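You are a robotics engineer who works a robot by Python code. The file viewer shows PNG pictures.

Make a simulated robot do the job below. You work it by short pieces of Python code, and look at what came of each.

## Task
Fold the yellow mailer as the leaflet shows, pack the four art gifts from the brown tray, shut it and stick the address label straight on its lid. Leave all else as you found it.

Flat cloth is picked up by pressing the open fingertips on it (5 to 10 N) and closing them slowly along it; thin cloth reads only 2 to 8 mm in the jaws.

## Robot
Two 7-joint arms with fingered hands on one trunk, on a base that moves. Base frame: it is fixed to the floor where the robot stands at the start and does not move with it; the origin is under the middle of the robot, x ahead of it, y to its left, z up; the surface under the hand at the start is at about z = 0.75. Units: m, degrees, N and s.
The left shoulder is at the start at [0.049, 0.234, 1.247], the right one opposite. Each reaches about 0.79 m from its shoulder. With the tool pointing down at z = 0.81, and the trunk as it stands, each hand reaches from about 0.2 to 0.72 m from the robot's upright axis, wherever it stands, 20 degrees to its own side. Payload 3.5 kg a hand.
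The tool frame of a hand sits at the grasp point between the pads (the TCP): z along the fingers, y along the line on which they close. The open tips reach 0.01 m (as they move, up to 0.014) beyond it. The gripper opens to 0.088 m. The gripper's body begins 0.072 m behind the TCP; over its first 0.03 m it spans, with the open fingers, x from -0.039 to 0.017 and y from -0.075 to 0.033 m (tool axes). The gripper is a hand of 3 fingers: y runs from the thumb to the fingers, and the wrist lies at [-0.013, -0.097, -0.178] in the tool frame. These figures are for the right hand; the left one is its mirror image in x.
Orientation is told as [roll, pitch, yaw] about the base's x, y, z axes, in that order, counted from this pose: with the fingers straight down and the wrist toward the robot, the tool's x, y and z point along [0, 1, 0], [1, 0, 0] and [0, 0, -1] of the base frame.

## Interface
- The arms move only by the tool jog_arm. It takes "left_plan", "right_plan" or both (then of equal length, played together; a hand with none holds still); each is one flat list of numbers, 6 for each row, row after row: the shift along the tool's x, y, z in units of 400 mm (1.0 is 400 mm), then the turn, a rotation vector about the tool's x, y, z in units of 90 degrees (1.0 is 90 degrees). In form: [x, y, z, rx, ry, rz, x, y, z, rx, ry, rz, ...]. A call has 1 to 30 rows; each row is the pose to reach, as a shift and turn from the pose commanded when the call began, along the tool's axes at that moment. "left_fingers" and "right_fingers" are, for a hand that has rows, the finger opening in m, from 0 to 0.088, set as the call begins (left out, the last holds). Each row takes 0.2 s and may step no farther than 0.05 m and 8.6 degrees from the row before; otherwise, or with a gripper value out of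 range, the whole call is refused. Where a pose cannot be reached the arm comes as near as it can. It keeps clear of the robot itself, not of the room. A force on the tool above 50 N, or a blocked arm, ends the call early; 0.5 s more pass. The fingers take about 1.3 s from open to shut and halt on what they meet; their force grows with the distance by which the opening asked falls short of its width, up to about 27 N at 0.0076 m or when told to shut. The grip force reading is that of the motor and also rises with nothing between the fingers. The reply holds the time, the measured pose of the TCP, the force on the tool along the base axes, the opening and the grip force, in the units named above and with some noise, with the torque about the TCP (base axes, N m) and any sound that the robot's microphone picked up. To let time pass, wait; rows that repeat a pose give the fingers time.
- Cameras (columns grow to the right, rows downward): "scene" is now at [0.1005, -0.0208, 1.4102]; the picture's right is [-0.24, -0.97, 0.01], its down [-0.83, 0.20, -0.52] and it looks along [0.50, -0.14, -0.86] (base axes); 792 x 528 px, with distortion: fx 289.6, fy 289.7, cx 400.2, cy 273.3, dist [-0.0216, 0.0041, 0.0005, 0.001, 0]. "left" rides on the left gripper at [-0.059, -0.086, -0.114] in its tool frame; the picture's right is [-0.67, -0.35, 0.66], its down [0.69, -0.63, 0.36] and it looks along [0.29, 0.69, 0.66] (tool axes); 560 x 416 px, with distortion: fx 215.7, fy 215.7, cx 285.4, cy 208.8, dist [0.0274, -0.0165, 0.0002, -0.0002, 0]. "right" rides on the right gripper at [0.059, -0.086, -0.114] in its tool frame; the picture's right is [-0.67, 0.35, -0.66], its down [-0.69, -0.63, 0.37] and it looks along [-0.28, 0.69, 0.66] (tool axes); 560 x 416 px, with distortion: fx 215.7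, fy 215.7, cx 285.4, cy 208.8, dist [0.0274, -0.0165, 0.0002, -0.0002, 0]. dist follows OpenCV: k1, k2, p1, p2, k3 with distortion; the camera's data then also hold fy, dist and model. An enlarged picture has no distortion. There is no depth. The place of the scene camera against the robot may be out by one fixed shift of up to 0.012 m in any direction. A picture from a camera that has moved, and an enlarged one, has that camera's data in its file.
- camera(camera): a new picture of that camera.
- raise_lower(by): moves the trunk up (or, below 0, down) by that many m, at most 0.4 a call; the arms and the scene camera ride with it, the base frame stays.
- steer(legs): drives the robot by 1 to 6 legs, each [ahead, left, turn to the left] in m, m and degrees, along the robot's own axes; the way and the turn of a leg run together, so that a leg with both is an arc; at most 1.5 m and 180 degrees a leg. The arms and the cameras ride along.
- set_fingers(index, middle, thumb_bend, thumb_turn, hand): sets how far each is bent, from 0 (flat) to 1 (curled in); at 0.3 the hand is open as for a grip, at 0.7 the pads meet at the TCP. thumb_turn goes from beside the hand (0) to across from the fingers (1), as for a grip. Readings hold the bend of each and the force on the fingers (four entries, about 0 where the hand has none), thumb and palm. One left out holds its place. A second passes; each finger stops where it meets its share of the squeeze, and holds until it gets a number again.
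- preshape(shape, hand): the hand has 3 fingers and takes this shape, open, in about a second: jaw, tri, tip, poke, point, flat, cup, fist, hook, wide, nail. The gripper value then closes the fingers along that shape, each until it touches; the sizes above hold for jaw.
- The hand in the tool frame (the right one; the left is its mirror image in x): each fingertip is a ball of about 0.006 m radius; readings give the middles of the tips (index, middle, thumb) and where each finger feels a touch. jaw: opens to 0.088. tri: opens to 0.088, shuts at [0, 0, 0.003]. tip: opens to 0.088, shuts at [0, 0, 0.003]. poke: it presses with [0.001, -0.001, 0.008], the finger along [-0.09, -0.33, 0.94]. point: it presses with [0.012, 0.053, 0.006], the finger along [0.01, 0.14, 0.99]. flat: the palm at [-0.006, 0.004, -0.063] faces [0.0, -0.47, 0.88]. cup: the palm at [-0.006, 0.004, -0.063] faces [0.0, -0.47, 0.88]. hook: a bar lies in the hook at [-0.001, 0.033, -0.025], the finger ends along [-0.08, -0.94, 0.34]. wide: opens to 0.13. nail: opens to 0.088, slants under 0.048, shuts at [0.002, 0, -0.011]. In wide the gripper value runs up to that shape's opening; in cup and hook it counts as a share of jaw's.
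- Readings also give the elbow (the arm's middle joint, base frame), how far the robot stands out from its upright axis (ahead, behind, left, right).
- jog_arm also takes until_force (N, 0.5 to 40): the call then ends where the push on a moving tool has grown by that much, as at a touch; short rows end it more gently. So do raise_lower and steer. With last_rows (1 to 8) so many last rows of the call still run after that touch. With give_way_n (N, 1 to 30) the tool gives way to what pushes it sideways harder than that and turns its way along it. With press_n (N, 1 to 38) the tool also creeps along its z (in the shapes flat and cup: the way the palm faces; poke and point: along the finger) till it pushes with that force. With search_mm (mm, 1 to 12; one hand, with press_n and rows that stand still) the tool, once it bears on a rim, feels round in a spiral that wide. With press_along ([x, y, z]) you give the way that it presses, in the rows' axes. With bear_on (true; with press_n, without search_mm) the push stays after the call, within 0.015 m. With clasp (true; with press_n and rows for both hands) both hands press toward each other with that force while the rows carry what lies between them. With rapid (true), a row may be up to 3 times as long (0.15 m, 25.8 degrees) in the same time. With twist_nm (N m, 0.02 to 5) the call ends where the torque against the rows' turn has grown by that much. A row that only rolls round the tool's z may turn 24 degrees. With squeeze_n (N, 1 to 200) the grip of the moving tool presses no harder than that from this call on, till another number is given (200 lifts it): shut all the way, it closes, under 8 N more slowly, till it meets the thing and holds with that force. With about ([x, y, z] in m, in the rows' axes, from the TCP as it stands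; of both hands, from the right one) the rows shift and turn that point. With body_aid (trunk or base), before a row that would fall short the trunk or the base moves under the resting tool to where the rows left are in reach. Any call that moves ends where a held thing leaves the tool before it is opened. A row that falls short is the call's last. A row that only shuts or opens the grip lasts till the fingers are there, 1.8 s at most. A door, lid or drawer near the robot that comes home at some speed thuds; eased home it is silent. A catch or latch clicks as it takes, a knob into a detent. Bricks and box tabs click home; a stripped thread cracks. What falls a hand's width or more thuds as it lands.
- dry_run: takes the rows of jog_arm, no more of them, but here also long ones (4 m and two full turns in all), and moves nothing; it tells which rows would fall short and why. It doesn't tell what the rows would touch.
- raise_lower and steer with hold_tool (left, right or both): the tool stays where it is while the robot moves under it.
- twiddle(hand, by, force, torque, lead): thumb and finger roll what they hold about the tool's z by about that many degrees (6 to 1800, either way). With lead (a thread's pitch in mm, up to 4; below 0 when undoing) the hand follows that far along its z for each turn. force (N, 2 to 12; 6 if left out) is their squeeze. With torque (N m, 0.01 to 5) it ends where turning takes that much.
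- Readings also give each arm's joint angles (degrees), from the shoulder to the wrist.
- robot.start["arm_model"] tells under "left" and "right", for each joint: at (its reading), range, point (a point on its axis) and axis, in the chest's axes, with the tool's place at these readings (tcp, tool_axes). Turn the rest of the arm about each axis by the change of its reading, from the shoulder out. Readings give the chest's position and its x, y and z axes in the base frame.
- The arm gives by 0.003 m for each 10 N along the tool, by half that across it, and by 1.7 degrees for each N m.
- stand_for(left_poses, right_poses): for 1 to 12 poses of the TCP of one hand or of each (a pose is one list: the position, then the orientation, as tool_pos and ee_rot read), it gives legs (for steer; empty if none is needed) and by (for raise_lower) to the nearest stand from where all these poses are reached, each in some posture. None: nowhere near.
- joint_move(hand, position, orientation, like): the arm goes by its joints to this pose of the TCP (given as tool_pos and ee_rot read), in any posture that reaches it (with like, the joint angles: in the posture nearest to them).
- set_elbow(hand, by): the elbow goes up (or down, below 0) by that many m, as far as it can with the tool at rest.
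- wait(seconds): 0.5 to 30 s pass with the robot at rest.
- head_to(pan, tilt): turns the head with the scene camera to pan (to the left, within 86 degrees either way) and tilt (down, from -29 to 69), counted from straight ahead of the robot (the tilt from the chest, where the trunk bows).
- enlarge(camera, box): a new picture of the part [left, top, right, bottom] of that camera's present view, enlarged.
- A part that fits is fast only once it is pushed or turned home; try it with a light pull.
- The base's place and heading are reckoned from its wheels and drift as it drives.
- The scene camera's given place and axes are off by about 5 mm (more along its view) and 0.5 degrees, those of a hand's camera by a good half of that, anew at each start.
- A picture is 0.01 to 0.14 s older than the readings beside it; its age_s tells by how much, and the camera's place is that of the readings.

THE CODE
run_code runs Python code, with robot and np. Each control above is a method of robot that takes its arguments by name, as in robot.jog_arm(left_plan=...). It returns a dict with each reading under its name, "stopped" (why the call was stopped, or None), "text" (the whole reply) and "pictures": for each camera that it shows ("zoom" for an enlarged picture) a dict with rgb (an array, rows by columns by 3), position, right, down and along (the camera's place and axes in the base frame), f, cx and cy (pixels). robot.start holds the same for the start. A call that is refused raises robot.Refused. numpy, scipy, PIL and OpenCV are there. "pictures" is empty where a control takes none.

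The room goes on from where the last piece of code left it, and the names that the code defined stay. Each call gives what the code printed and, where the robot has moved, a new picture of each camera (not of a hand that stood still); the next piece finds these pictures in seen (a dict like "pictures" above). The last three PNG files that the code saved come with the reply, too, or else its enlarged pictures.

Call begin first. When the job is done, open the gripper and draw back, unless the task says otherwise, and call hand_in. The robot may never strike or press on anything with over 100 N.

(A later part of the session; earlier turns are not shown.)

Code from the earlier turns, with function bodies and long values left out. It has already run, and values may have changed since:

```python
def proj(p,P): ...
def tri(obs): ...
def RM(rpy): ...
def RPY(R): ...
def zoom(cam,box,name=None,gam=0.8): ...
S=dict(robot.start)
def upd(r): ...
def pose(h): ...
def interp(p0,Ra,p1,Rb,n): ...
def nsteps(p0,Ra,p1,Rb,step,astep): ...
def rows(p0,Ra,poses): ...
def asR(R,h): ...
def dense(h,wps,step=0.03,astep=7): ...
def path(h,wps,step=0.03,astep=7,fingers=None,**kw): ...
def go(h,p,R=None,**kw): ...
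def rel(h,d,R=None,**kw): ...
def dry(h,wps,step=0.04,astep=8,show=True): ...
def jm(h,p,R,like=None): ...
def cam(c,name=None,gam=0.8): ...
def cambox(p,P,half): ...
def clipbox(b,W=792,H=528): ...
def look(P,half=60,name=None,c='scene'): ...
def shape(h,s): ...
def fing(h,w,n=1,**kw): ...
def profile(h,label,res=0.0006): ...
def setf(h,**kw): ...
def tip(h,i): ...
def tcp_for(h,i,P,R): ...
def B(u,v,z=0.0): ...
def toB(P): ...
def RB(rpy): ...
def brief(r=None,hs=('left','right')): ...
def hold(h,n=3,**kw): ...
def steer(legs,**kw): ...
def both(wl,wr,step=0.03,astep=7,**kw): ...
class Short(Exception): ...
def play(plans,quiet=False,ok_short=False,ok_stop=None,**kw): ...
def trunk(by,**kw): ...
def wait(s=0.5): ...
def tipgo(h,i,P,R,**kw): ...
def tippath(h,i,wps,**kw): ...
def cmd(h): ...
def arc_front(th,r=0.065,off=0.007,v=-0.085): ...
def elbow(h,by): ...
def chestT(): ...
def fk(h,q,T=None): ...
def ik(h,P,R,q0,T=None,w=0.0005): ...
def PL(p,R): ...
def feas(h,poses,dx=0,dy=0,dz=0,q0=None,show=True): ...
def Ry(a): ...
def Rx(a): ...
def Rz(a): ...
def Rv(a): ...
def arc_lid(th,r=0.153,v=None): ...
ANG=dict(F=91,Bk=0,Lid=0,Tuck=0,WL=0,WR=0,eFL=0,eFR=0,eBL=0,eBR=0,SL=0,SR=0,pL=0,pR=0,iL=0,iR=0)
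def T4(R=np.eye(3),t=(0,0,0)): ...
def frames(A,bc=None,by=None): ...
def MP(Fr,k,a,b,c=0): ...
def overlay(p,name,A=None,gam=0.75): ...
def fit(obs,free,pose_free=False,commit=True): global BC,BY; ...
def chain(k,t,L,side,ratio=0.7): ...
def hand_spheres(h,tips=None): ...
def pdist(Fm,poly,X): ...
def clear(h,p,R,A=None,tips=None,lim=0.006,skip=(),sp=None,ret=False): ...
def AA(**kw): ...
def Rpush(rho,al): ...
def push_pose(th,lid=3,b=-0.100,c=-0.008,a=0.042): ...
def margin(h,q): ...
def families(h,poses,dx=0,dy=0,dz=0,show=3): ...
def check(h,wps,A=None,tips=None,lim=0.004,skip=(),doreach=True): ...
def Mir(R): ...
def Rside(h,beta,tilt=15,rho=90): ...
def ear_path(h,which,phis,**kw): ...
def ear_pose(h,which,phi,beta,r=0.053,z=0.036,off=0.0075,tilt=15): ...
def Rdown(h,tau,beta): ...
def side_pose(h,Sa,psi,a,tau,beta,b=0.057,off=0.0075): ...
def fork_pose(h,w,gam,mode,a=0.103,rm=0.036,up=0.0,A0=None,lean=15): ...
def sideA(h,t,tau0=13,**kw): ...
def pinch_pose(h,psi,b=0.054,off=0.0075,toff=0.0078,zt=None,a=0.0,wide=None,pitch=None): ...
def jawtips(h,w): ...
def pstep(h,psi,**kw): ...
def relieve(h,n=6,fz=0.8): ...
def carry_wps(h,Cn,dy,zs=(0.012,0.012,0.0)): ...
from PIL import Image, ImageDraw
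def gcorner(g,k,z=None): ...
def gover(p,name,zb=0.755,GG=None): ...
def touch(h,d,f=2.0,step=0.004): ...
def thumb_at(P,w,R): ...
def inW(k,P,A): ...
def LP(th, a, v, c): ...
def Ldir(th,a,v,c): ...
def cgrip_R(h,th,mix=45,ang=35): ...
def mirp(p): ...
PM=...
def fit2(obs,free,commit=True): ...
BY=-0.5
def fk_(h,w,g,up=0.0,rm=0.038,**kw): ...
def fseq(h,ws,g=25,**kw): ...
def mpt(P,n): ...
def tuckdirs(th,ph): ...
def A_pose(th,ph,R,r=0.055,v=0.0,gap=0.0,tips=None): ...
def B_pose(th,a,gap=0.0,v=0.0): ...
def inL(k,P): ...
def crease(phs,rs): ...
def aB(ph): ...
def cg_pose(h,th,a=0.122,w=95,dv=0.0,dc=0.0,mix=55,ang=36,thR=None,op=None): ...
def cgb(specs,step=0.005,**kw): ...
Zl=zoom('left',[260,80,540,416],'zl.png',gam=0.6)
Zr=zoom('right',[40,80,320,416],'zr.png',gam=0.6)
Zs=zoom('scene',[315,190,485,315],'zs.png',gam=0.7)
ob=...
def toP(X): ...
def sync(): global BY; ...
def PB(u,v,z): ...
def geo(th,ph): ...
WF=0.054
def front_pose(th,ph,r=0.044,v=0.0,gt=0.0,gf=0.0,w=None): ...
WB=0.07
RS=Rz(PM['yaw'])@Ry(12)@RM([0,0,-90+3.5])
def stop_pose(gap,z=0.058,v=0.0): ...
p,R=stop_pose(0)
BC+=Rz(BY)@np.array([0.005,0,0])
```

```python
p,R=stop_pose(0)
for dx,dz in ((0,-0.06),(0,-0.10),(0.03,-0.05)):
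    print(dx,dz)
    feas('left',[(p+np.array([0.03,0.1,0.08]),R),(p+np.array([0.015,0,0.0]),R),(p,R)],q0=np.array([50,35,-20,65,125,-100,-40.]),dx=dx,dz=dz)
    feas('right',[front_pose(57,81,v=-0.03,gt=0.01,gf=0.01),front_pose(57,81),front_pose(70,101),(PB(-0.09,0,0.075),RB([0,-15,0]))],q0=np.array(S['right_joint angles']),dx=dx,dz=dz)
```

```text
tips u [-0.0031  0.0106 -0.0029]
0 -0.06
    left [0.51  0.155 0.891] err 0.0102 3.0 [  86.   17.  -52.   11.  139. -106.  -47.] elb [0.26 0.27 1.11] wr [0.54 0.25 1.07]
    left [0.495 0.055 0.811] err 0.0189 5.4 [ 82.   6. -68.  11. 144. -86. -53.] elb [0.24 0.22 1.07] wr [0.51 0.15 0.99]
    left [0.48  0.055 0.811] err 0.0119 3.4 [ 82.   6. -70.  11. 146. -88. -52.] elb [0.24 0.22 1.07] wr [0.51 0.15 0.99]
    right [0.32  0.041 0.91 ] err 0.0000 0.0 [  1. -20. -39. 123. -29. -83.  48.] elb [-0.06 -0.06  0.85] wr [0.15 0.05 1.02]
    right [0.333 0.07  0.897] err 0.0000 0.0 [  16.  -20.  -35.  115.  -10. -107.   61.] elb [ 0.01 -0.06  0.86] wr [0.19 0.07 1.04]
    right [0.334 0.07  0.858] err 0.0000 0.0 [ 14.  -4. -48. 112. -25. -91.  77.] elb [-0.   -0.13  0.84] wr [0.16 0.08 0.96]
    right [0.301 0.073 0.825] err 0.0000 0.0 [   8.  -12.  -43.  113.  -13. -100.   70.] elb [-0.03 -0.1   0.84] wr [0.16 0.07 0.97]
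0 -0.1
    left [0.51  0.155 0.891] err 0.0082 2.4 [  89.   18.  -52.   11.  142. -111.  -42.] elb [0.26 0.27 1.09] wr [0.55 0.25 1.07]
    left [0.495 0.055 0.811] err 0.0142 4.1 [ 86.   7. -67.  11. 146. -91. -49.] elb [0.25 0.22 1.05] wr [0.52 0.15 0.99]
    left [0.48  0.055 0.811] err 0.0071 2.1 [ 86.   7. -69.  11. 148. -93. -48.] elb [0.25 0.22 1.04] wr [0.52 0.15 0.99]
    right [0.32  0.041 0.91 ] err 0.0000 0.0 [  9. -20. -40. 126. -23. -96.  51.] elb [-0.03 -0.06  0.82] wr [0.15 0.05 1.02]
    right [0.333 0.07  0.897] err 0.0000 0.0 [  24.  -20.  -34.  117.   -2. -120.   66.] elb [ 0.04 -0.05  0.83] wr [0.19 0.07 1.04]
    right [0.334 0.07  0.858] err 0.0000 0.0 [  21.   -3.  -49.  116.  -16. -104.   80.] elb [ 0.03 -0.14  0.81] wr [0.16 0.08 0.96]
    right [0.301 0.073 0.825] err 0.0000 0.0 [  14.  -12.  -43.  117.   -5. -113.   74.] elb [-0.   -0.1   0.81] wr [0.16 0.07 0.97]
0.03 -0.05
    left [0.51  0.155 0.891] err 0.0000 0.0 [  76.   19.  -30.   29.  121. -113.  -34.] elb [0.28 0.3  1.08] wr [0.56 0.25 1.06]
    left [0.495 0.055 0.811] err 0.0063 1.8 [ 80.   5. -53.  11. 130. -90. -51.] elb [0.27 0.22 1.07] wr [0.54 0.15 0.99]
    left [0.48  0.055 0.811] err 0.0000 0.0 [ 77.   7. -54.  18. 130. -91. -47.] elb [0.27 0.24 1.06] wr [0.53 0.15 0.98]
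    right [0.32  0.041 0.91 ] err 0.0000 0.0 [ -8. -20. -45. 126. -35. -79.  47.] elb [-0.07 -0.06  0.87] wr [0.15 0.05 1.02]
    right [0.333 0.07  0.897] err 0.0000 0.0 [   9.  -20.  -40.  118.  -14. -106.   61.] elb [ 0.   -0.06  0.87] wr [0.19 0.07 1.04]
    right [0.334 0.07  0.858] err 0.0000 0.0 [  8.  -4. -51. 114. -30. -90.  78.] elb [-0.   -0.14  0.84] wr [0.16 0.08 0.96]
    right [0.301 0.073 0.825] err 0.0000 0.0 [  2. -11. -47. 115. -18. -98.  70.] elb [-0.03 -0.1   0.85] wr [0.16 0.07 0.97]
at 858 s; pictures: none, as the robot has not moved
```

```python
bx,by_,bh=S['robot x, y, heading']; print(bx,by_,bh)
def turned(poses,dyaw,dx=0,dy=0):
    o=np.array([bx,by_,0]); Q=Rz(-dyaw)
    return [(o+Q@(np.array(p)-o-np.array([dx,dy,0])),Q@R) for p,R in poses]
p,R=stop_pose(0)
for dyaw,dx,dy,dz in ((-12,0,-0.03,-0.03),(-15,0.01,-0.0,-0.03),(-15,0.01,0.03,-0.03)):
    print(dyaw,dx,dy,dz)
    feas('left',turned([(p+np.array([0.02,0.1,0.08]),R),(p+np.array([0.015,0,0.0]),R),(p,R)],dyaw,dx,dy),q0=np.array([50,35,-20,65,125,-100,-40.]),dz=dz)
    feas('right',turned([front_pose(57,81,v=-0.03,gt=0.01,gf=0.01),front_pose(57,81),front_pose(70,101),(PB(-0.09,0,0.075),RB([0,-15,0]))],dyaw,dx,dy),q0=np.array(S['right_joint angles']),dz=dz)
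```

```text
-0.1 0.0609 -0.4
tips u [-0.0031  0.0106 -0.0029]
-12 0 -0.03 -0.03
    left [0.461 0.307 0.891] err 0.0000 0.0 [  60.   39.  -28.   49.  127. -113.  -29.] elb [0.21 0.43 1.06] wr [0.49 0.41 1.06]
    left [0.477 0.208 0.811] err 0.0000 0.0 [ 65.  22. -33.  29. 115. -97. -43.] elb [0.23 0.34 1.05] wr [0.51 0.31 0.98]
    left [0.463 0.205 0.811] err 0.0000 0.0 [ 60.  26. -34.  41. 115. -96. -37.] elb [0.22 0.36 1.03] wr [0.5  0.31 0.98]
    right [0.308 0.158 0.91 ] err 0.0000 0.0 [  7. -20. -48. 107. -29. -80.  57.] elb [-0.04 -0.06  0.89] wr [0.14 0.13 1.02]
    right [0.316 0.189 0.897] err 0.0000 0.0 [  25.  -20.  -46.   98.   -5. -103.   72.] elb [ 0.04 -0.05  0.9 ] wr [0.18 0.16 1.04]
    right [0.316 0.189 0.858] err 0.0000 0.0 [ 25.  -9. -59.  94. -22. -90.  88.] elb [ 0.04 -0.1   0.89] wr [0.14 0.16 0.96]
    right [0.283 0.185 0.825] err 0.0000 0.0 [ 19. -13. -54.  95.  -9. -97.  80.] elb [ 0.02 -0.08  0.88] wr [0.15 0.16 0.97]
-15 0.01 -0.0 -0.03
    left [0.446 0.304 0.891] err 0.0000 0.0 [  55.   42.  -28.   59.  126. -109.  -24.] elb [0.19 0.45 1.05] wr [0.47 0.41 1.06]
    left [0.467 0.206 0.811] err 0.0000 0.0 [ 59.  26. -33.  42. 113. -94. -35.] elb [0.22 0.36 1.03] wr [0.49 0.31 0.98]
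    left [0.453 0.202 0.811] err 0.0000 0.0 [ 56.  28. -33.  51. 113. -94. -31.] elb [0.2  0.38 1.01] wr [0.48 0.31 0.98]
    right [0.301 0.148 0.91 ] err 0.0000 0.0 [  2. -20. -48. 112. -28. -75.  49.] elb [-0.06 -0.06  0.88] wr [0.13 0.11 1.02]
    right [0.307 0.179 0.897] err 0.0000 0.0 [  20.  -20.  -46.  102.   -7. -100.   64.] elb [ 0.02 -0.05  0.9 ] wr [0.17 0.14 1.04]
    right [0.307 0.179 0.858] err 0.0000 0.0 [ 20.  -7. -58.  99. -24. -84.  81.] elb [ 0.02 -0.11  0.88] wr [0.13 0.14 0.96]
    right [0.275 0.174 0.825] err 0.0000 0.0 [ 14. -12. -53. 100. -10. -93.  72.] elb [-0.01 -0.09  0.88] wr [0.14 0.14 0.97]
-15 0.01 0.03 -0.03
    left [0.454 0.275 0.891] err 0.0000 0.0 [  57.   39.  -29.   58.  124. -107.  -23.] elb [0.2  0.43 1.05] wr [0.48 0.38 1.06]
    left [0.475 0.177 0.811] err 0.0000 0.0 [ 63.  22. -34.  36. 112. -92. -37.] elb [0.23 0.34 1.03] wr [0.5  0.28 0.98]
    left [0.46  0.173 0.811] err 0.0000 0.0 [ 59.  24. -34.  46. 111. -92. -31.] elb [0.21 0.36 1.02] wr [0.49 0.28 0.98]
    right [0.309 0.119 0.91 ] err 0.0000 0.0 [ -1. -20. -43. 116. -25. -72.  41.] elb [-0.07 -0.06  0.88] wr [0.14 0.08 1.02]
    right [0.314 0.15  0.897] err 0.0000 0.0 [ 15. -20. -42. 107.  -8. -96.  56.] elb [ 0.   -0.06  0.89] wr [0.18 0.12 1.04]
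    right [0.315 0.15  0.858] err 0.0000 0.0 [ 15.  -6. -53. 104. -26. -78.  72.] elb [-0.   -0.12  0.87] wr [0.14 0.11 0.96]
    right [0.282 0.145 0.825] err 0.0000 0.0 [  9. -12. -49. 105. -12. -89.  63.] elb [-0.03 -0.1   0.87] wr [0.15 0.11 0.97]
at 858 s; pictures: none, as the robot has not moved
```

```python
pl,Rl=pose('left'); pr,Rr=pose('right')
wl=[(pl+np.array([0,0.04,0.03]),Rl),(np.array([0.33,0.36,1.0]),RM([0,0,-60]))]
wr=[(pr+np.array([0,-0.04,0.03]),Rr),(np.array([0.30,-0.15,1.0]),RM([0,-15,25]))]
both(wl,wr)
steer([[0.008,0.04,-12]])
trunk(-0.03)
r=robot.head_to(pan=8,tilt=58); upd(r)
print(S['robot x, y, heading'],S['left_joint angles'],S['right_joint angles'])
Zs=look(PB(0,0,0.07),half=85,name='zs.png')
Zl=cam('left','zl.png'); Zr=cam('right','zr.png')
```

```text
L t=860.0 p [0.3294 0.3612 1.0004] rpy [-0.2, -0.2, -59.6] F [0.1, -0.4, -0.1] w 0.0539 ff [0.1, 0.1, 0.0, 0.0, 0.0, 0.0] touch None
R t=860.0 p [ 0.3009 -0.1478  1.0004] rpy [0.0, -14.9, 25.2] F [0.8, -1.0, 0.6] w 0.0526 ff [0.0, 0.0, 0.0, 0.0, 0.0, 0.1] touch None
L t=861.6 p [0.3945 0.3041 0.9991] rpy [-0.2, -0.4, -71.5] F [0.0, -0.8, -0.2] w 0.0539 ff [0.0, 0.0, 0.0, 0.1, 0.0, 0.1] touch None
R t=861.6 p [ 0.2612 -0.1877  1.0002] rpy [0.0, -14.8, 13.3] F [-0.2, 0.3, 1.2] w 0.0526 ff [0.1, 0.0, 0.0, 0.0, 0.0, 0.0] touch None
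base [-0.0856, 0.1003, -12.0]
L t=862.7 p [0.3944 0.3048 0.9708] rpy [0.0, -0.3, -71.5] F [0.4, 0.2, 0.6] w 0.0539 ff [0.0, 0.1, 0.0, 0.1, 0.0, 0.0] touch None
R t=862.7 p [ 0.2617 -0.1883  0.9699] rpy [0.0, -14.8, 13.3] F [0.0, -0.9, 0.2] w 0.0526 ff [0.0, 0.0, 0.0, 0.1, 0.0, 0.0] touch None
chest [-0.0785, 0.0981, 1.1638] [-0.24, 0.214]
[-0.0856, 0.1002, -12.0] [27.2, 84.7, -18.4, 114.7, 123.0, -69.2, -10.6] [14.1, 39.3, -0.1, 144.2, 73.3, -102.0, 48.8]
at 864 s; pictures: scene, right, left, zs.png, zl.png, zr.png
```

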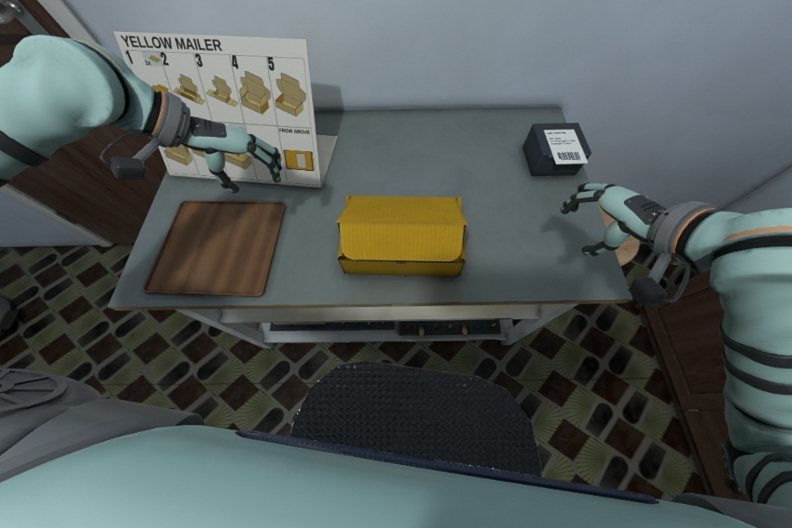

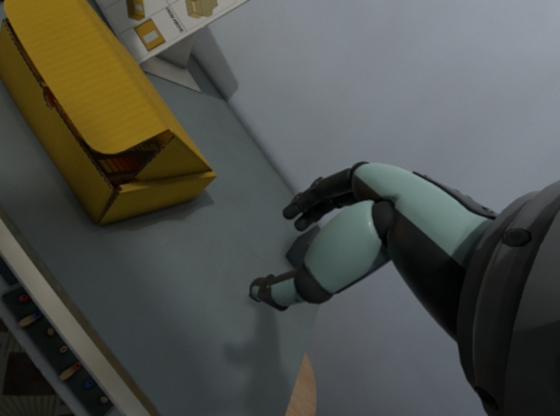

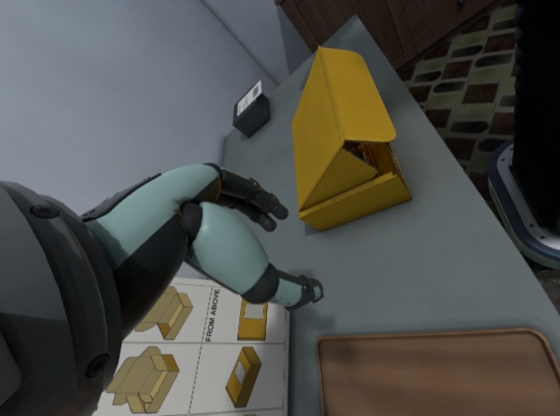

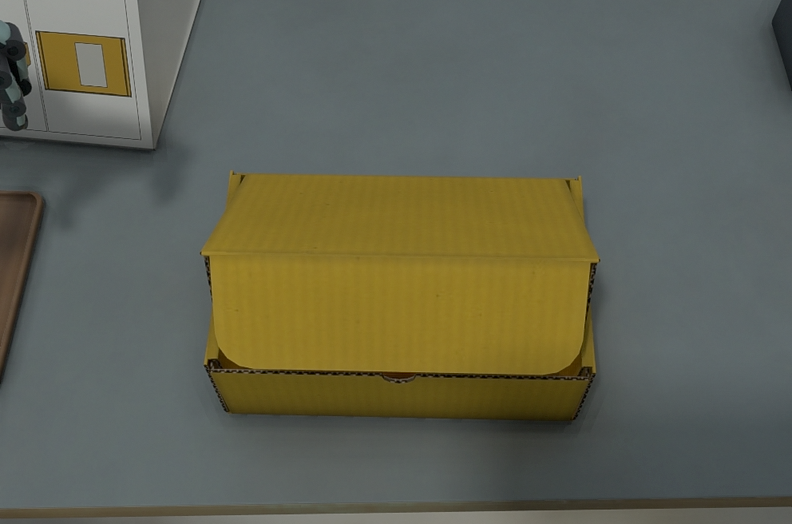

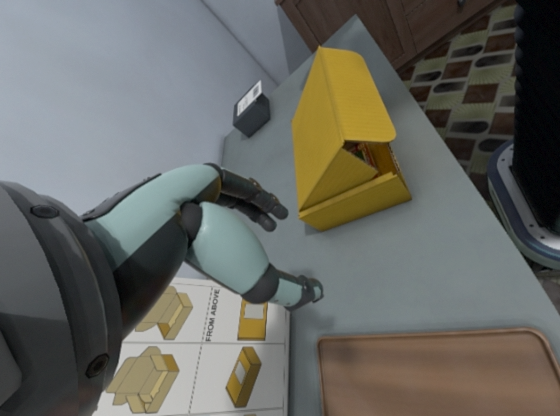

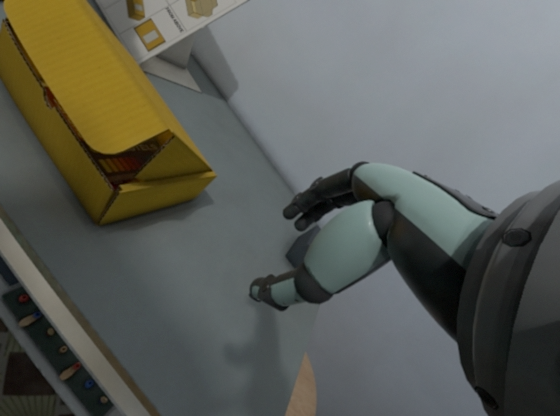

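```python
def over2(p,name,gam=0.7,**kw):
    P=dict(PM); P.update(kw)
    im=Image.fromarray((255*(p['rgb']/255.)**gam).astype('uint8')); d=ImageDraw.Draw(im)
    E=[('ftL','ftR'),('fbL','fbR'),('ftL','fbL'),('ftR','fbR'),('ftL','btL'),('ftR','btR'),('fbL','bbL'),('fbR','bbR'),('btL','bbL'),('btR','bbR'),('bbL','bbR'),('hL','hR'),('hL','lidL'),('hR','lidR'),('lidL','lidR'),('ttL','ttR'),('tsL','ttL'),('tsR','ttR'),('lidL','tsL'),('lidR','tsR')]
    for a,b in E:
        X=[mpt(P,a)+(mpt(P,b)-mpt(P,a))*t for t in np.linspace(0,1,25)]
        q=[tuple(np.array(proj(p,x)).ravel()[:2]) for x in X if (x-np.array(p['position']))@np.array(p['along'])>0.35*np.linalg.norm(x-np.array(p['position']))]
        if len(q)>1: d.line(q,fill=(255,0,0) if a[:2] not in('tt','ts','li') else (0,80,255))
    im.save(name)
ob=[(Zs,dict(ftL=(204,365),ftR=(596,374),fbL=(226,413),fbR=(574,420),lidL=(201,253),lidR=(599,260),hL=(243,175),hR=(567,180),btL=(231,173),btR=(581,178))),
(Zl,dict(fbL=(411,199),btL=(300,218),bbL=(321,230),lidL=(342,142),lidR=(320,46),ftL=(399,172))),
(Zr,dict(ftR=(114,189),fbR=(100,223),btR=(216,174),bbR=(191,200),lidR=(171,131)))]
for o in ob: fit2([o],['x','y','yaw','th'],commit=False)
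r=fit2(ob,['x','y','yaw','th']); sync()
RS=Rz(PM['yaw'])@Ry(12)@RM([0,0,-90+3.5])
r=robot.jog_arm(left_plan=[0]*6*3,right_plan=[0]*6*3,left_fingers=WB,right_fingers=WF); upd(r)
p,R=stop_pose(0.015)
wl=[(p+np.array([0.0,0.10,0.10]),R),(p+np.array([0.0,0.0,0.06]),R),(p,R)]
pf,Rf=front_pose(57,81,gt=0.008,gf=0.008)
wr=[(pf-0.08*Rf[:,2]+np.array([0.03,-0.08,0]),Rf),(pf-0.05*Rf[:,2],Rf),(pf,Rf)]
c1,o1=check('left',wl,tips=jawtips('left',WB),lim=0.008); c2,o2=check('right',wr,tips=jawtips('right',WF),lim=0.005)
dry('right',wr+[front_pose(62,104),front_pose(70,101)])
```

```text
{'x': 0.3843, 'y': 0.0611, 'yaw': -6.031, 'th': 56.6596} rms mm 2.31
{'x': 0.3918, 'y': 0.0587, 'yaw': -5.8406, 'th': 57.6305} rms mm 2.16
{'x': 0.3888, 'y': 0.0641, 'yaw': -6.1465, 'th': 57.5018} rms mm 3.64
{'x': 0.3876, 'y': 0.0614, 'yaw': -6.371, 'th': 56.9953} rms mm 3.42
tips u [-0.0031  0.0106 -0.0029]
check left {'leaflet:wrist': (-27, 0.53)} every row is in reach
check right {} right hand would fall short: row 1, 2, 3 (row 1: joint 4 at its end (1 is at the shoulder); short by 0.187 m and 22.0 degrees; another posture of the arm reaches the last pose; with body_aid the robot looks for a place from which the rows are in reach)
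dry right right hand would fall short: row 1, 2, 3 (row 1: joint 4 at its end (1 is at the shoulder); short by 0.187 m and 22.0 degrees; another posture of the arm reaches the last pose; with body_aid the robot looks for a place from which the rows are in reach)
right fingertips at the last pose, as now bent (base frame): [[0.361, 0.071, 0.873], [0.359, 0.057, 0.873], [0.304, 0.073, 0.839]]
at 865 s; pictures: scene, left
```

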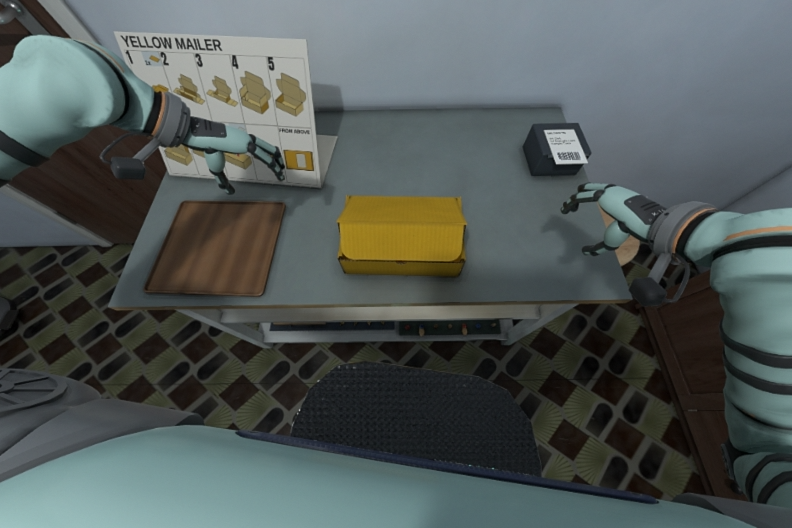

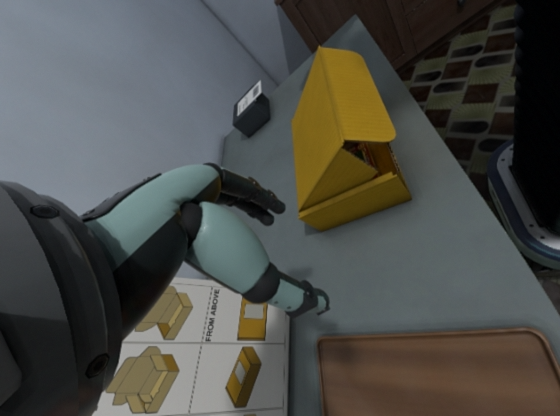

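```python
p,R=stop_pose(0.015)
wl=[(np.array([0.42,0.12,0.96]),RM([0,0,-85])),(p+np.array([-0.005,0.0,0.08]),R),(p,R)]
wr=[(np.array([0.38,-0.12,0.95]),RM([0,-10,10])),(pf+np.array([0.02,-0.03,0.05]),Rf),(pf+np.array([-0.005,0,0.025]),Rf),(pf,Rf)]
c1,o1=check('left',wl,tips=jawtips('left',WB),lim=0.008); c2,o2=check('right',wr,tips=jawtips('right',WF),lim=0.005)
dry('right',wr+[front_pose(62,104),front_pose(70,101)])
```

```text
tips u [-0.0031  0.0106 -0.0029]
check left {} every row is in reach
check right {} every row is in reach
dry right every row is in reach
right fingertips at the last pose, as now bent (base frame): [[0.361, 0.071, 0.873], [0.359, 0.057, 0.873], [0.304, 0.073, 0.839]]
at 865 s; pictures: scene
```

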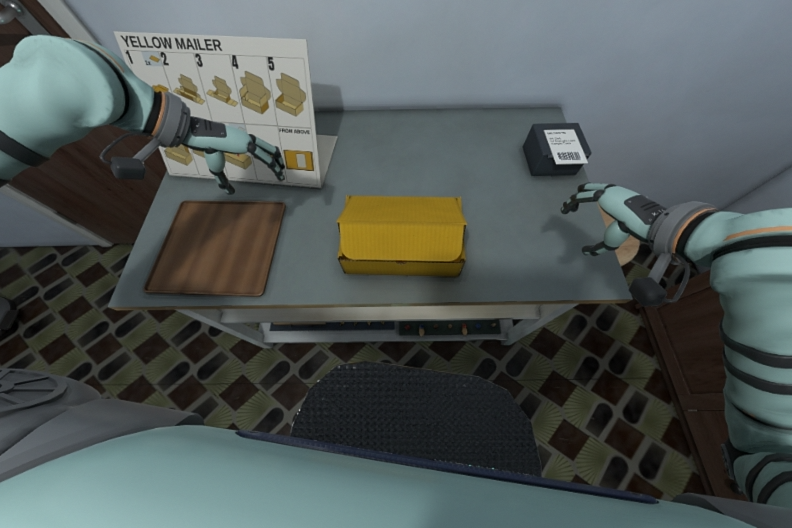

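```python
path('left',wl)
Hl=cam('left'); over2(Hl,'a.png')
path('right',wr)
Hr=cam('right'); over2(Hr,'b.png')
print(S['left_joint angles'],S['right_joint angles'])
Zs=look(PB(0,0,0.07),half=85); over2(Zs,'c.png')
```

```text
L t=868.7 p [0.4916 0.0509 0.8109] rpy [-12.0, 0.8, -93.1] F [-0.1, -0.2, 0.9] w 0.0697 ff [0.0, 0.0, 0.0, 0.0, 0.0, 0.0] touch None
R t=872.0 p [0.3224 0.0705 0.9068] rpy [0.4, -25.7, -6.3] F [0.0, -0.2, -0.5] w 0.0526 ff [0.1, 0.0, 0.1, 0.0, 0.1, 0.0] touch None
[67.7, 20.6, -44.3, 36.7, 118.5, -87.6, -37.1] [35.2, 5.7, -60.5, 118.2, 9.7, -117.9, 97.6]
at 872 s; pictures: scene, right, left, a.png, b.png, c.png
```

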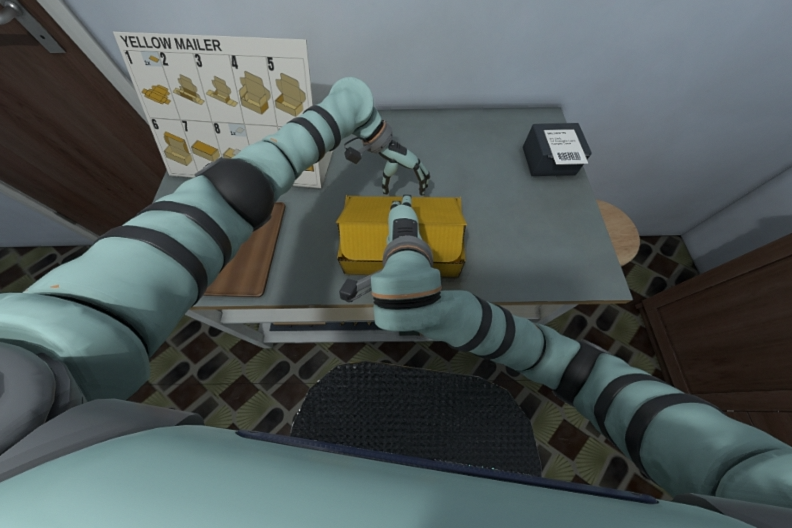

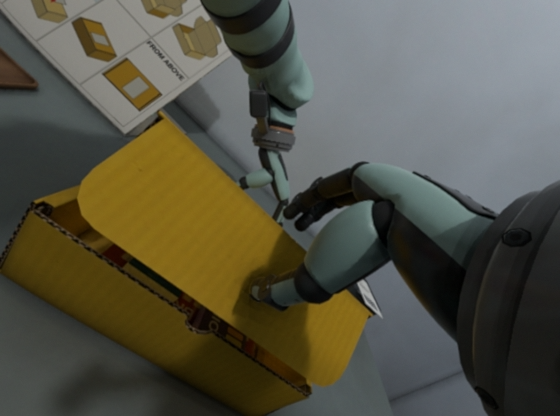

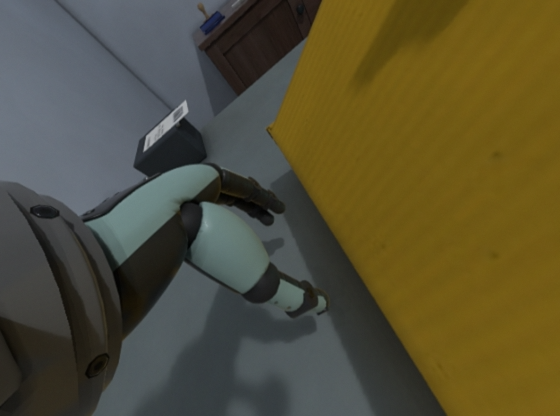

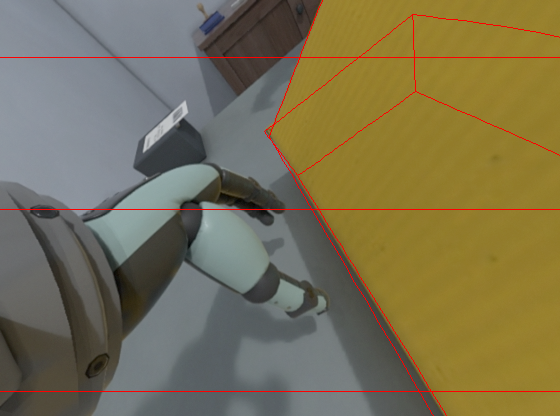

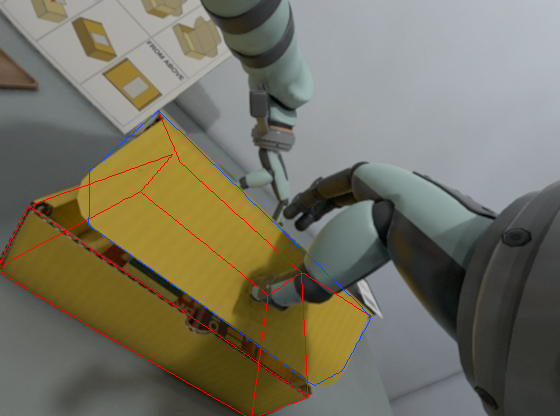

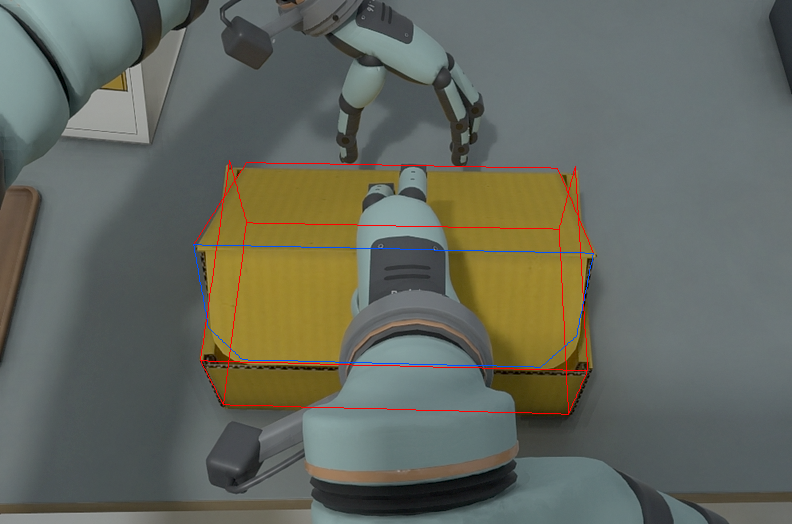

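```python
p,R=stop_pose(-0.001)
path('left',[(p,R)],step=0.004)
path('right',[front_pose(57,81,gt=0.003,gf=0.002),front_pose(58,86),front_pose(59,94)],step=0.004,astep=3)
brief(hs=('left',))
Hr=cam('right'); over2(Hr,'b.png',th=59,ph=94)
Zs=look(PB(0,0,0.07),half=85); over2(Zs,'c.png',th=59,ph=94)
```

```text
tips u [-0.0031  0.0106 -0.0029]
L t=873.4 p [0.4754 0.051  0.8113] rpy [-12.0, 0.7, -93.1] F [-0.2, 0.2, 0.8] w 0.0697 ff [0.1, 0.1, 0.0, 0.0, 0.0, 0.0] touch None
R t=875.4 p [0.3346 0.0675 0.887 ] rpy [-0.5, -21.1, -6.1] F [-1.3, 0.4, 1.2] w 0.0575 ff [0.0, 0.0, 0.0, 0.1, 1.4, 0.1] touch [None, None, [0.0, -0.0315, 0.0072]]
L t=875.4 p [0.4753 0.0511 0.8113] rpy [-12.0, 0.7, -93.1] F [-0.3, -0.8, -0.4] w 0.0697 ff [0.1, 0.0, 0.0, 0.0, 0.0, 0.0] touch
at 875 s; pictures: scene, right, left, b.png, c.png
```

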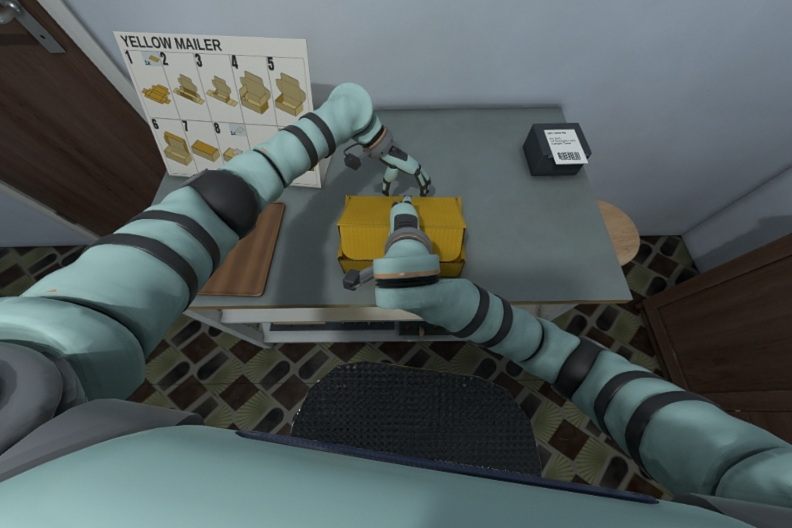

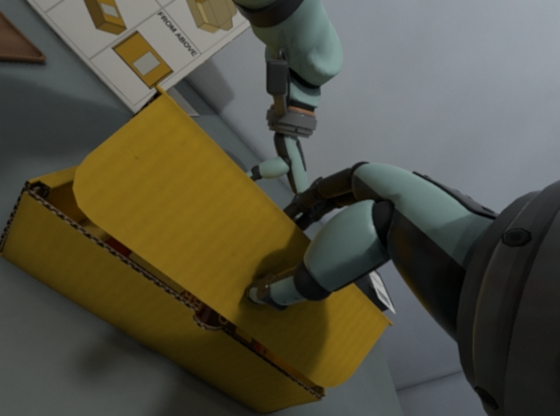

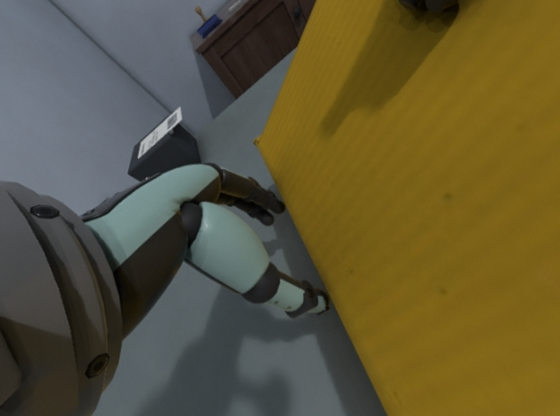

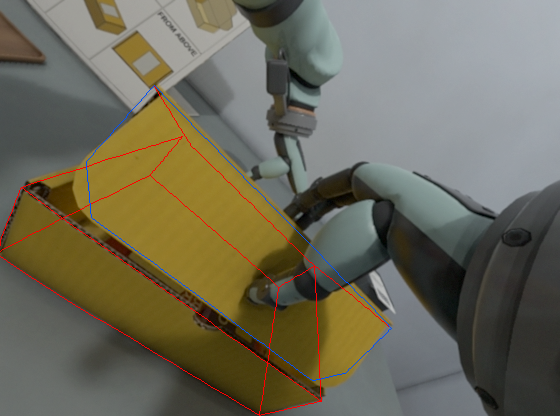

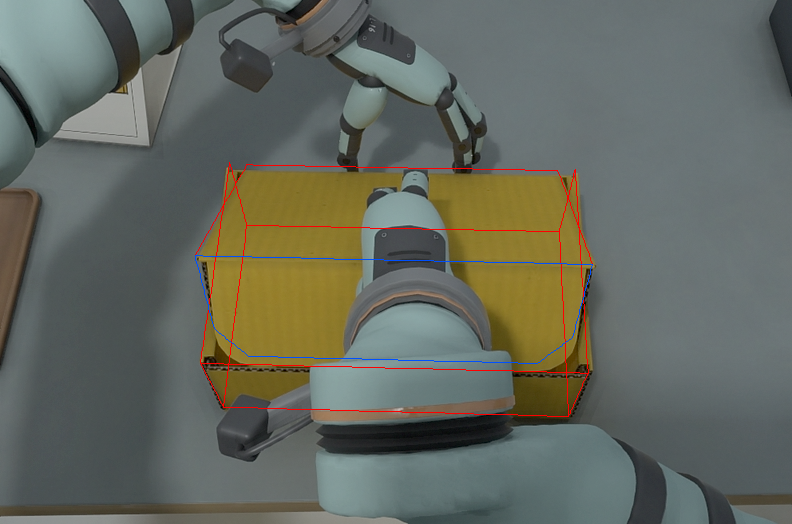

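```python
path('right',[front_pose(59,100),front_pose(59.5,106)],step=0.003,astep=3)
brief(hs=('left',))
Hr=cam('right'); over2(Hr,'b.png',th=59.5,ph=101)
Zr=zoom('right',[0,70,260,330],'zr.png',gam=0.6)
Zs=look(PB(0,0,0.07),half=85,name='zs.png')
print(S['right_fingertips'],S['left_fingertips'])
```

```text
R t=876.7 p [0.3402 0.0672 0.8809] rpy [0.0, -20.8, -6.3] F [-1.4, 0.4, 0.8] w 0.0546 ff [0.0, 0.1, 0.0, 0.0, 2.2, 0.0] touch [None, None, [-0.0004, -0.0295, 0.0067]]
L t=876.7 p [0.4753 0.0512 0.8113] rpy [-12.0, 0.7, -93.1] F [0.1, 0.4, 0.3] w 0.0697 ff [0.0, 0.0, 0.0, 0.0, 0.1, 0.1] touch 
[[0.0043, 0.0335, 0.0036], [-0.0091, 0.0333, 0.0033], [-0.0002, -0.0334, 0.0035]] [[-0.0052, 0.04, 0.0037], [0.0098, 0.0396, 0.0041], [0.0, -0.0405, 0.0021]]
at 877 s; pictures: scene, right, b.png, zr.png, zs.png
```

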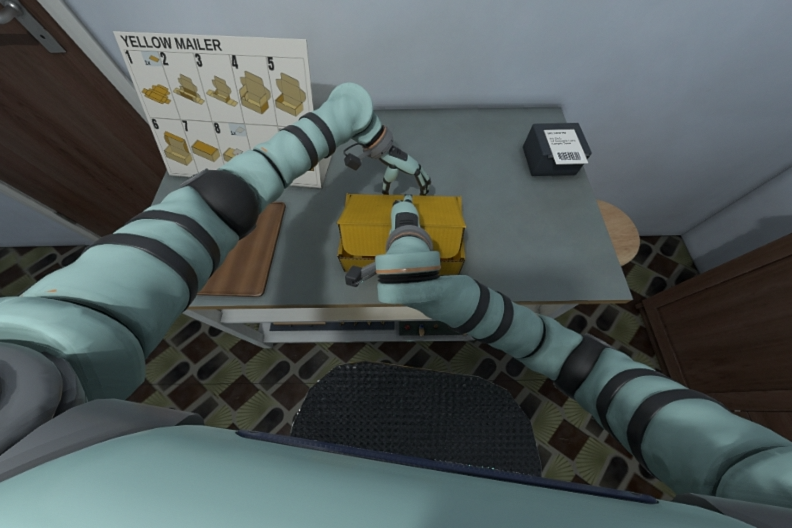

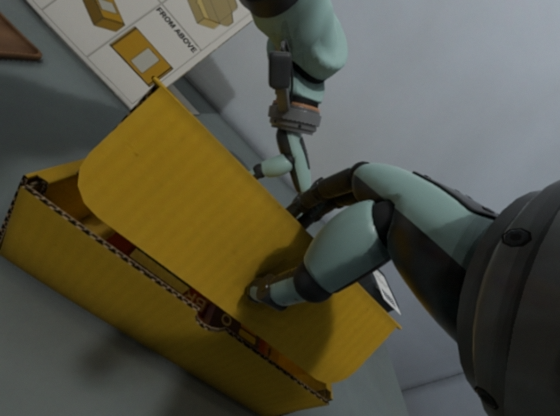

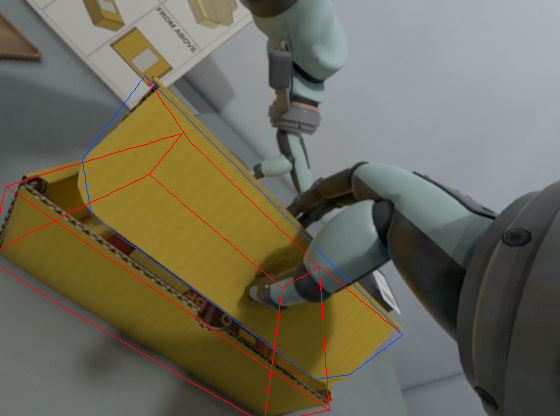

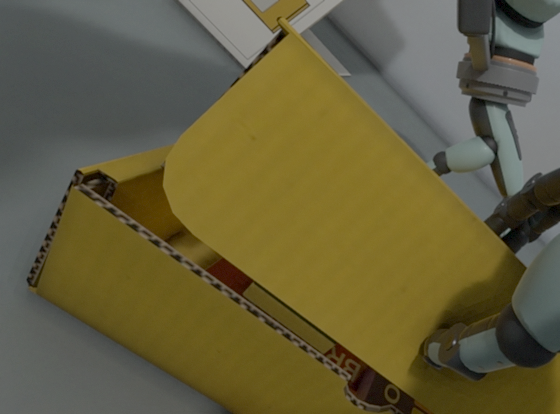

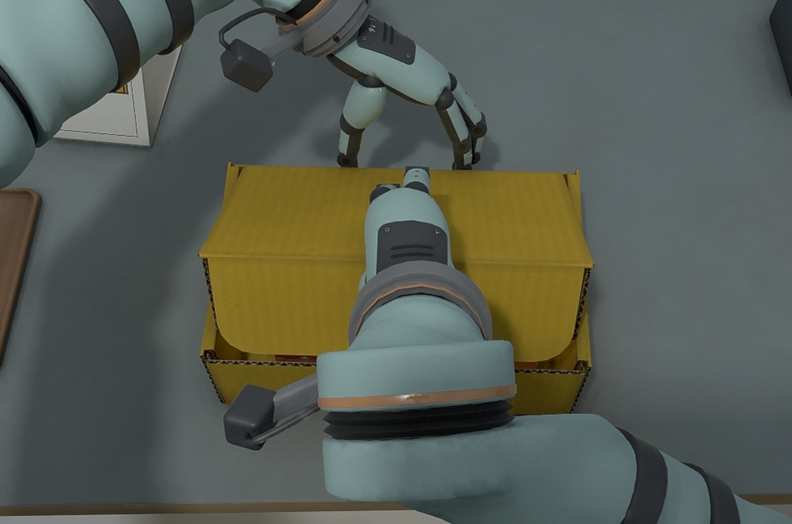

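```python
PM.update(th=59.5,ph=98)
oR=(Hr,dict(ftL=(25,178),ftR=(331,400),lidL=(156,77),lidR=(402,327),fbL=(0,255),ttL=(95,217),ttR=(315,380)))
oS=(Zs,dict(ftL=(200,356),ftR=(590,371),lidL=(199,256),lidR=(593,266),hL=(241,165),hR=(565,173),btL=(229,163),btR=(578,172),ttL=(247,353),ttR=(537,362)))
for o in (oR,oS):
    r=fit2([o],['x','y','yaw','th','ph'],commit=False); hg,cr,ea,na,er,nr=geo(r.x[3],r.x[4]); print('tip',cr+0.07*er)
Hl=cam('left'); Zl=zoom('left',[220,110,420,340],'zl.png',gam=0.6)
p,R=pose('right'); print([toP(p+R@np.array(t)) for t in S['right_fingertips']])
p,R=pose('left'); print([toP(p+R@np.array(t)) for t in S['left_fingertips']])
```

```text
{'x': 0.3941, 'y': 0.0596, 'yaw': -6.4032, 'th': 59.7601, 'ph': 95.2759} rms mm 1.35
tip [-0.087   0.0929]
{'x': 0.3878, 'y': 0.0612, 'yaw': -6.7638, 'th': 59.214, 'ph': 95.7896} rms mm 2.01
tip [-0.0863  0.0942]
[array([-0.0151,  0.0048,  0.1394]), array([-0.0154, -0.0086,  0.1396]), array([-0.0777,  0.0002,  0.1158])]
[array([ 0.0848, -0.0407,  0.0583]), array([ 0.0993, -0.0394,  0.0548]), array([0.0856, 0.04  , 0.0597])]
at 877 s; pictures: zl.png
```

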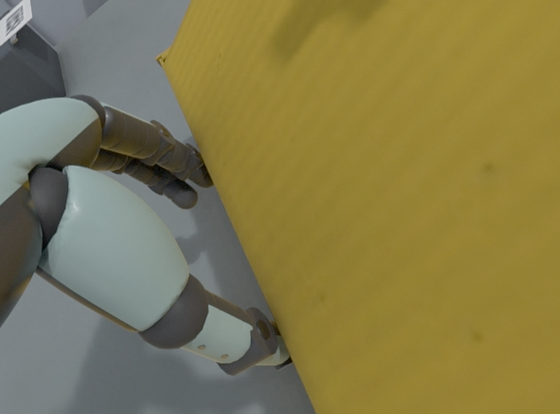

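```python
PM.update(x=0.3925,y=0.0603,yaw=-6.4); sync()
path('right',[front_pose(60.5,104,gt=-0.0025,v=0.001)],step=0.002,astep=3)
brief(hs=('left',))
Hr=cam('right','hr.png',gam=0.6); over2(Hr,'b.png',th=60.5,ph=104)
Zs=look(PB(0,0,0.07),half=85,name='zs.png')
```

```text
R t=877.9 p [0.3497 0.0672 0.8768] rpy [-0.1, -21.8, -6.8] F [-1.8, 0.7, 0.7] w 0.0554 ff [0.0, 0.1, 0.0, 0.0, 3.2, 0.1] touch [None, None, [0.0005, -0.0302, 0.0047]]
L t=877.9 p [0.4754 0.0512 0.8114] rpy [-12.0, 0.7, -93.1] F [1.2, -0.3, 0.3] w 0.0699 ff [0.6, 0.0, 0.0, 0.0, 0.7, 0.1] touch
at 878 s; pictures: scene, right, hr.png, b.png, zs.png
```

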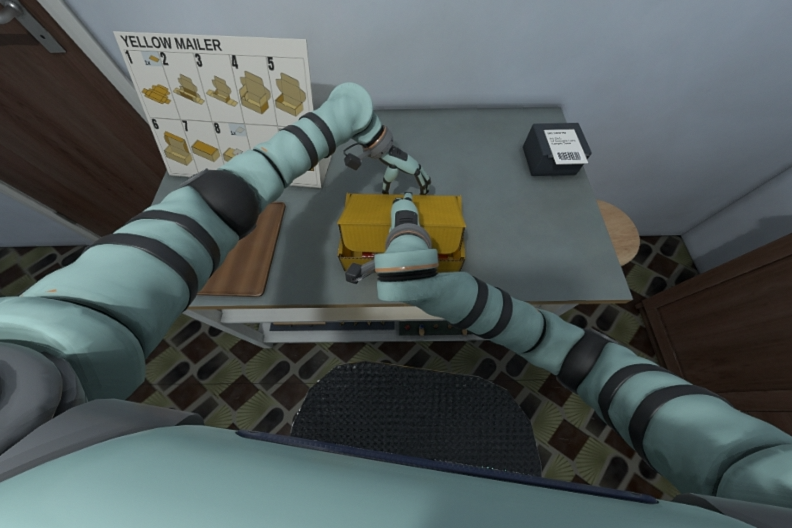

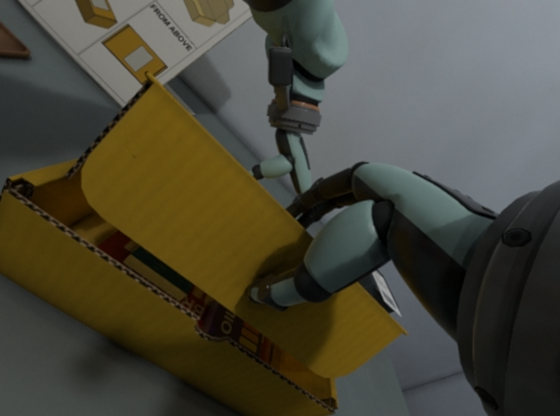

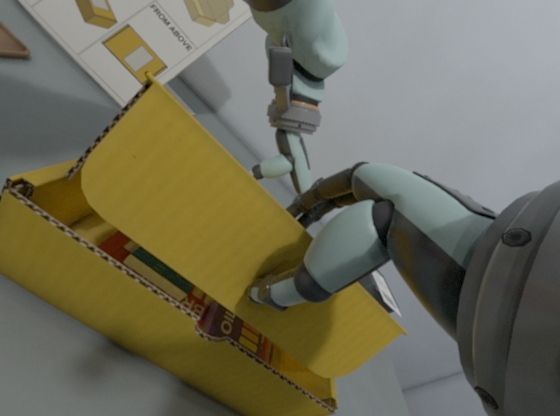

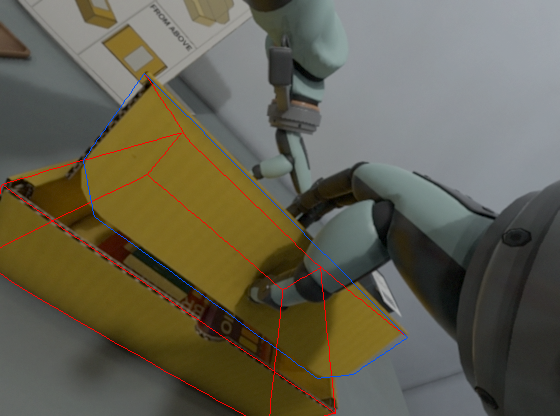

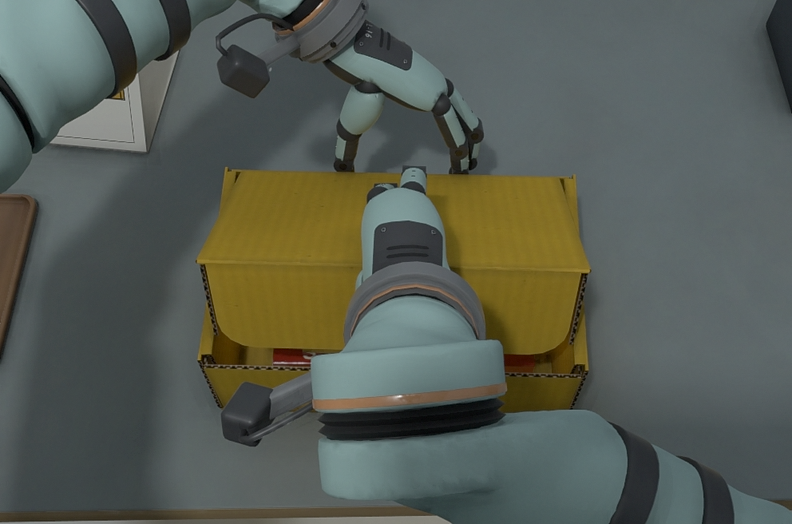

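```python
path('right',[front_pose(63,104,gt=-0.0025,v=0.001),front_pose(66,103.5,gt=-0.0025,v=0.001,gf=-0.001),front_pose(68,103,gt=-0.0025,v=0.001,gf=-0.001)],step=0.002,astep=3,until_force=4)
print(S['stopped'],S.pop('heard',None))
brief(hs=('left',))
Hr=cam('right','hr.png',gam=0.6); over2(Hr,'b.png',th=68,ph=103)
Zs=look(PB(0,0,0.07),half=85,name='zs.png')
```

```text
R t=880.6 p [0.342  0.0649 0.8638] rpy [0.3, -28.1, -6.6] F [-2.0, 0.3, 2.5] w 0.0537 ff [0.2, 0.5, 0.1, 0.0, 2.0, 0.1] touch [[0.0039, 0.0289, 0.0056], [-0.0093, 0.0291, 0.0067], [0.0001, -0.0301, 0.0061]]
None None
L t=880.6 p [0.4755 0.0513 0.8112] rpy [-12.0, 0.7, -93.1] F [0.9, -0.3, 0.5] w 0.0639 ff [0.8, 0.0, 0.1, 0.1, 0.2, 0.1] touch
at 881 s; pictures: scene, right, left, hr.png, b.png, zs.png
```

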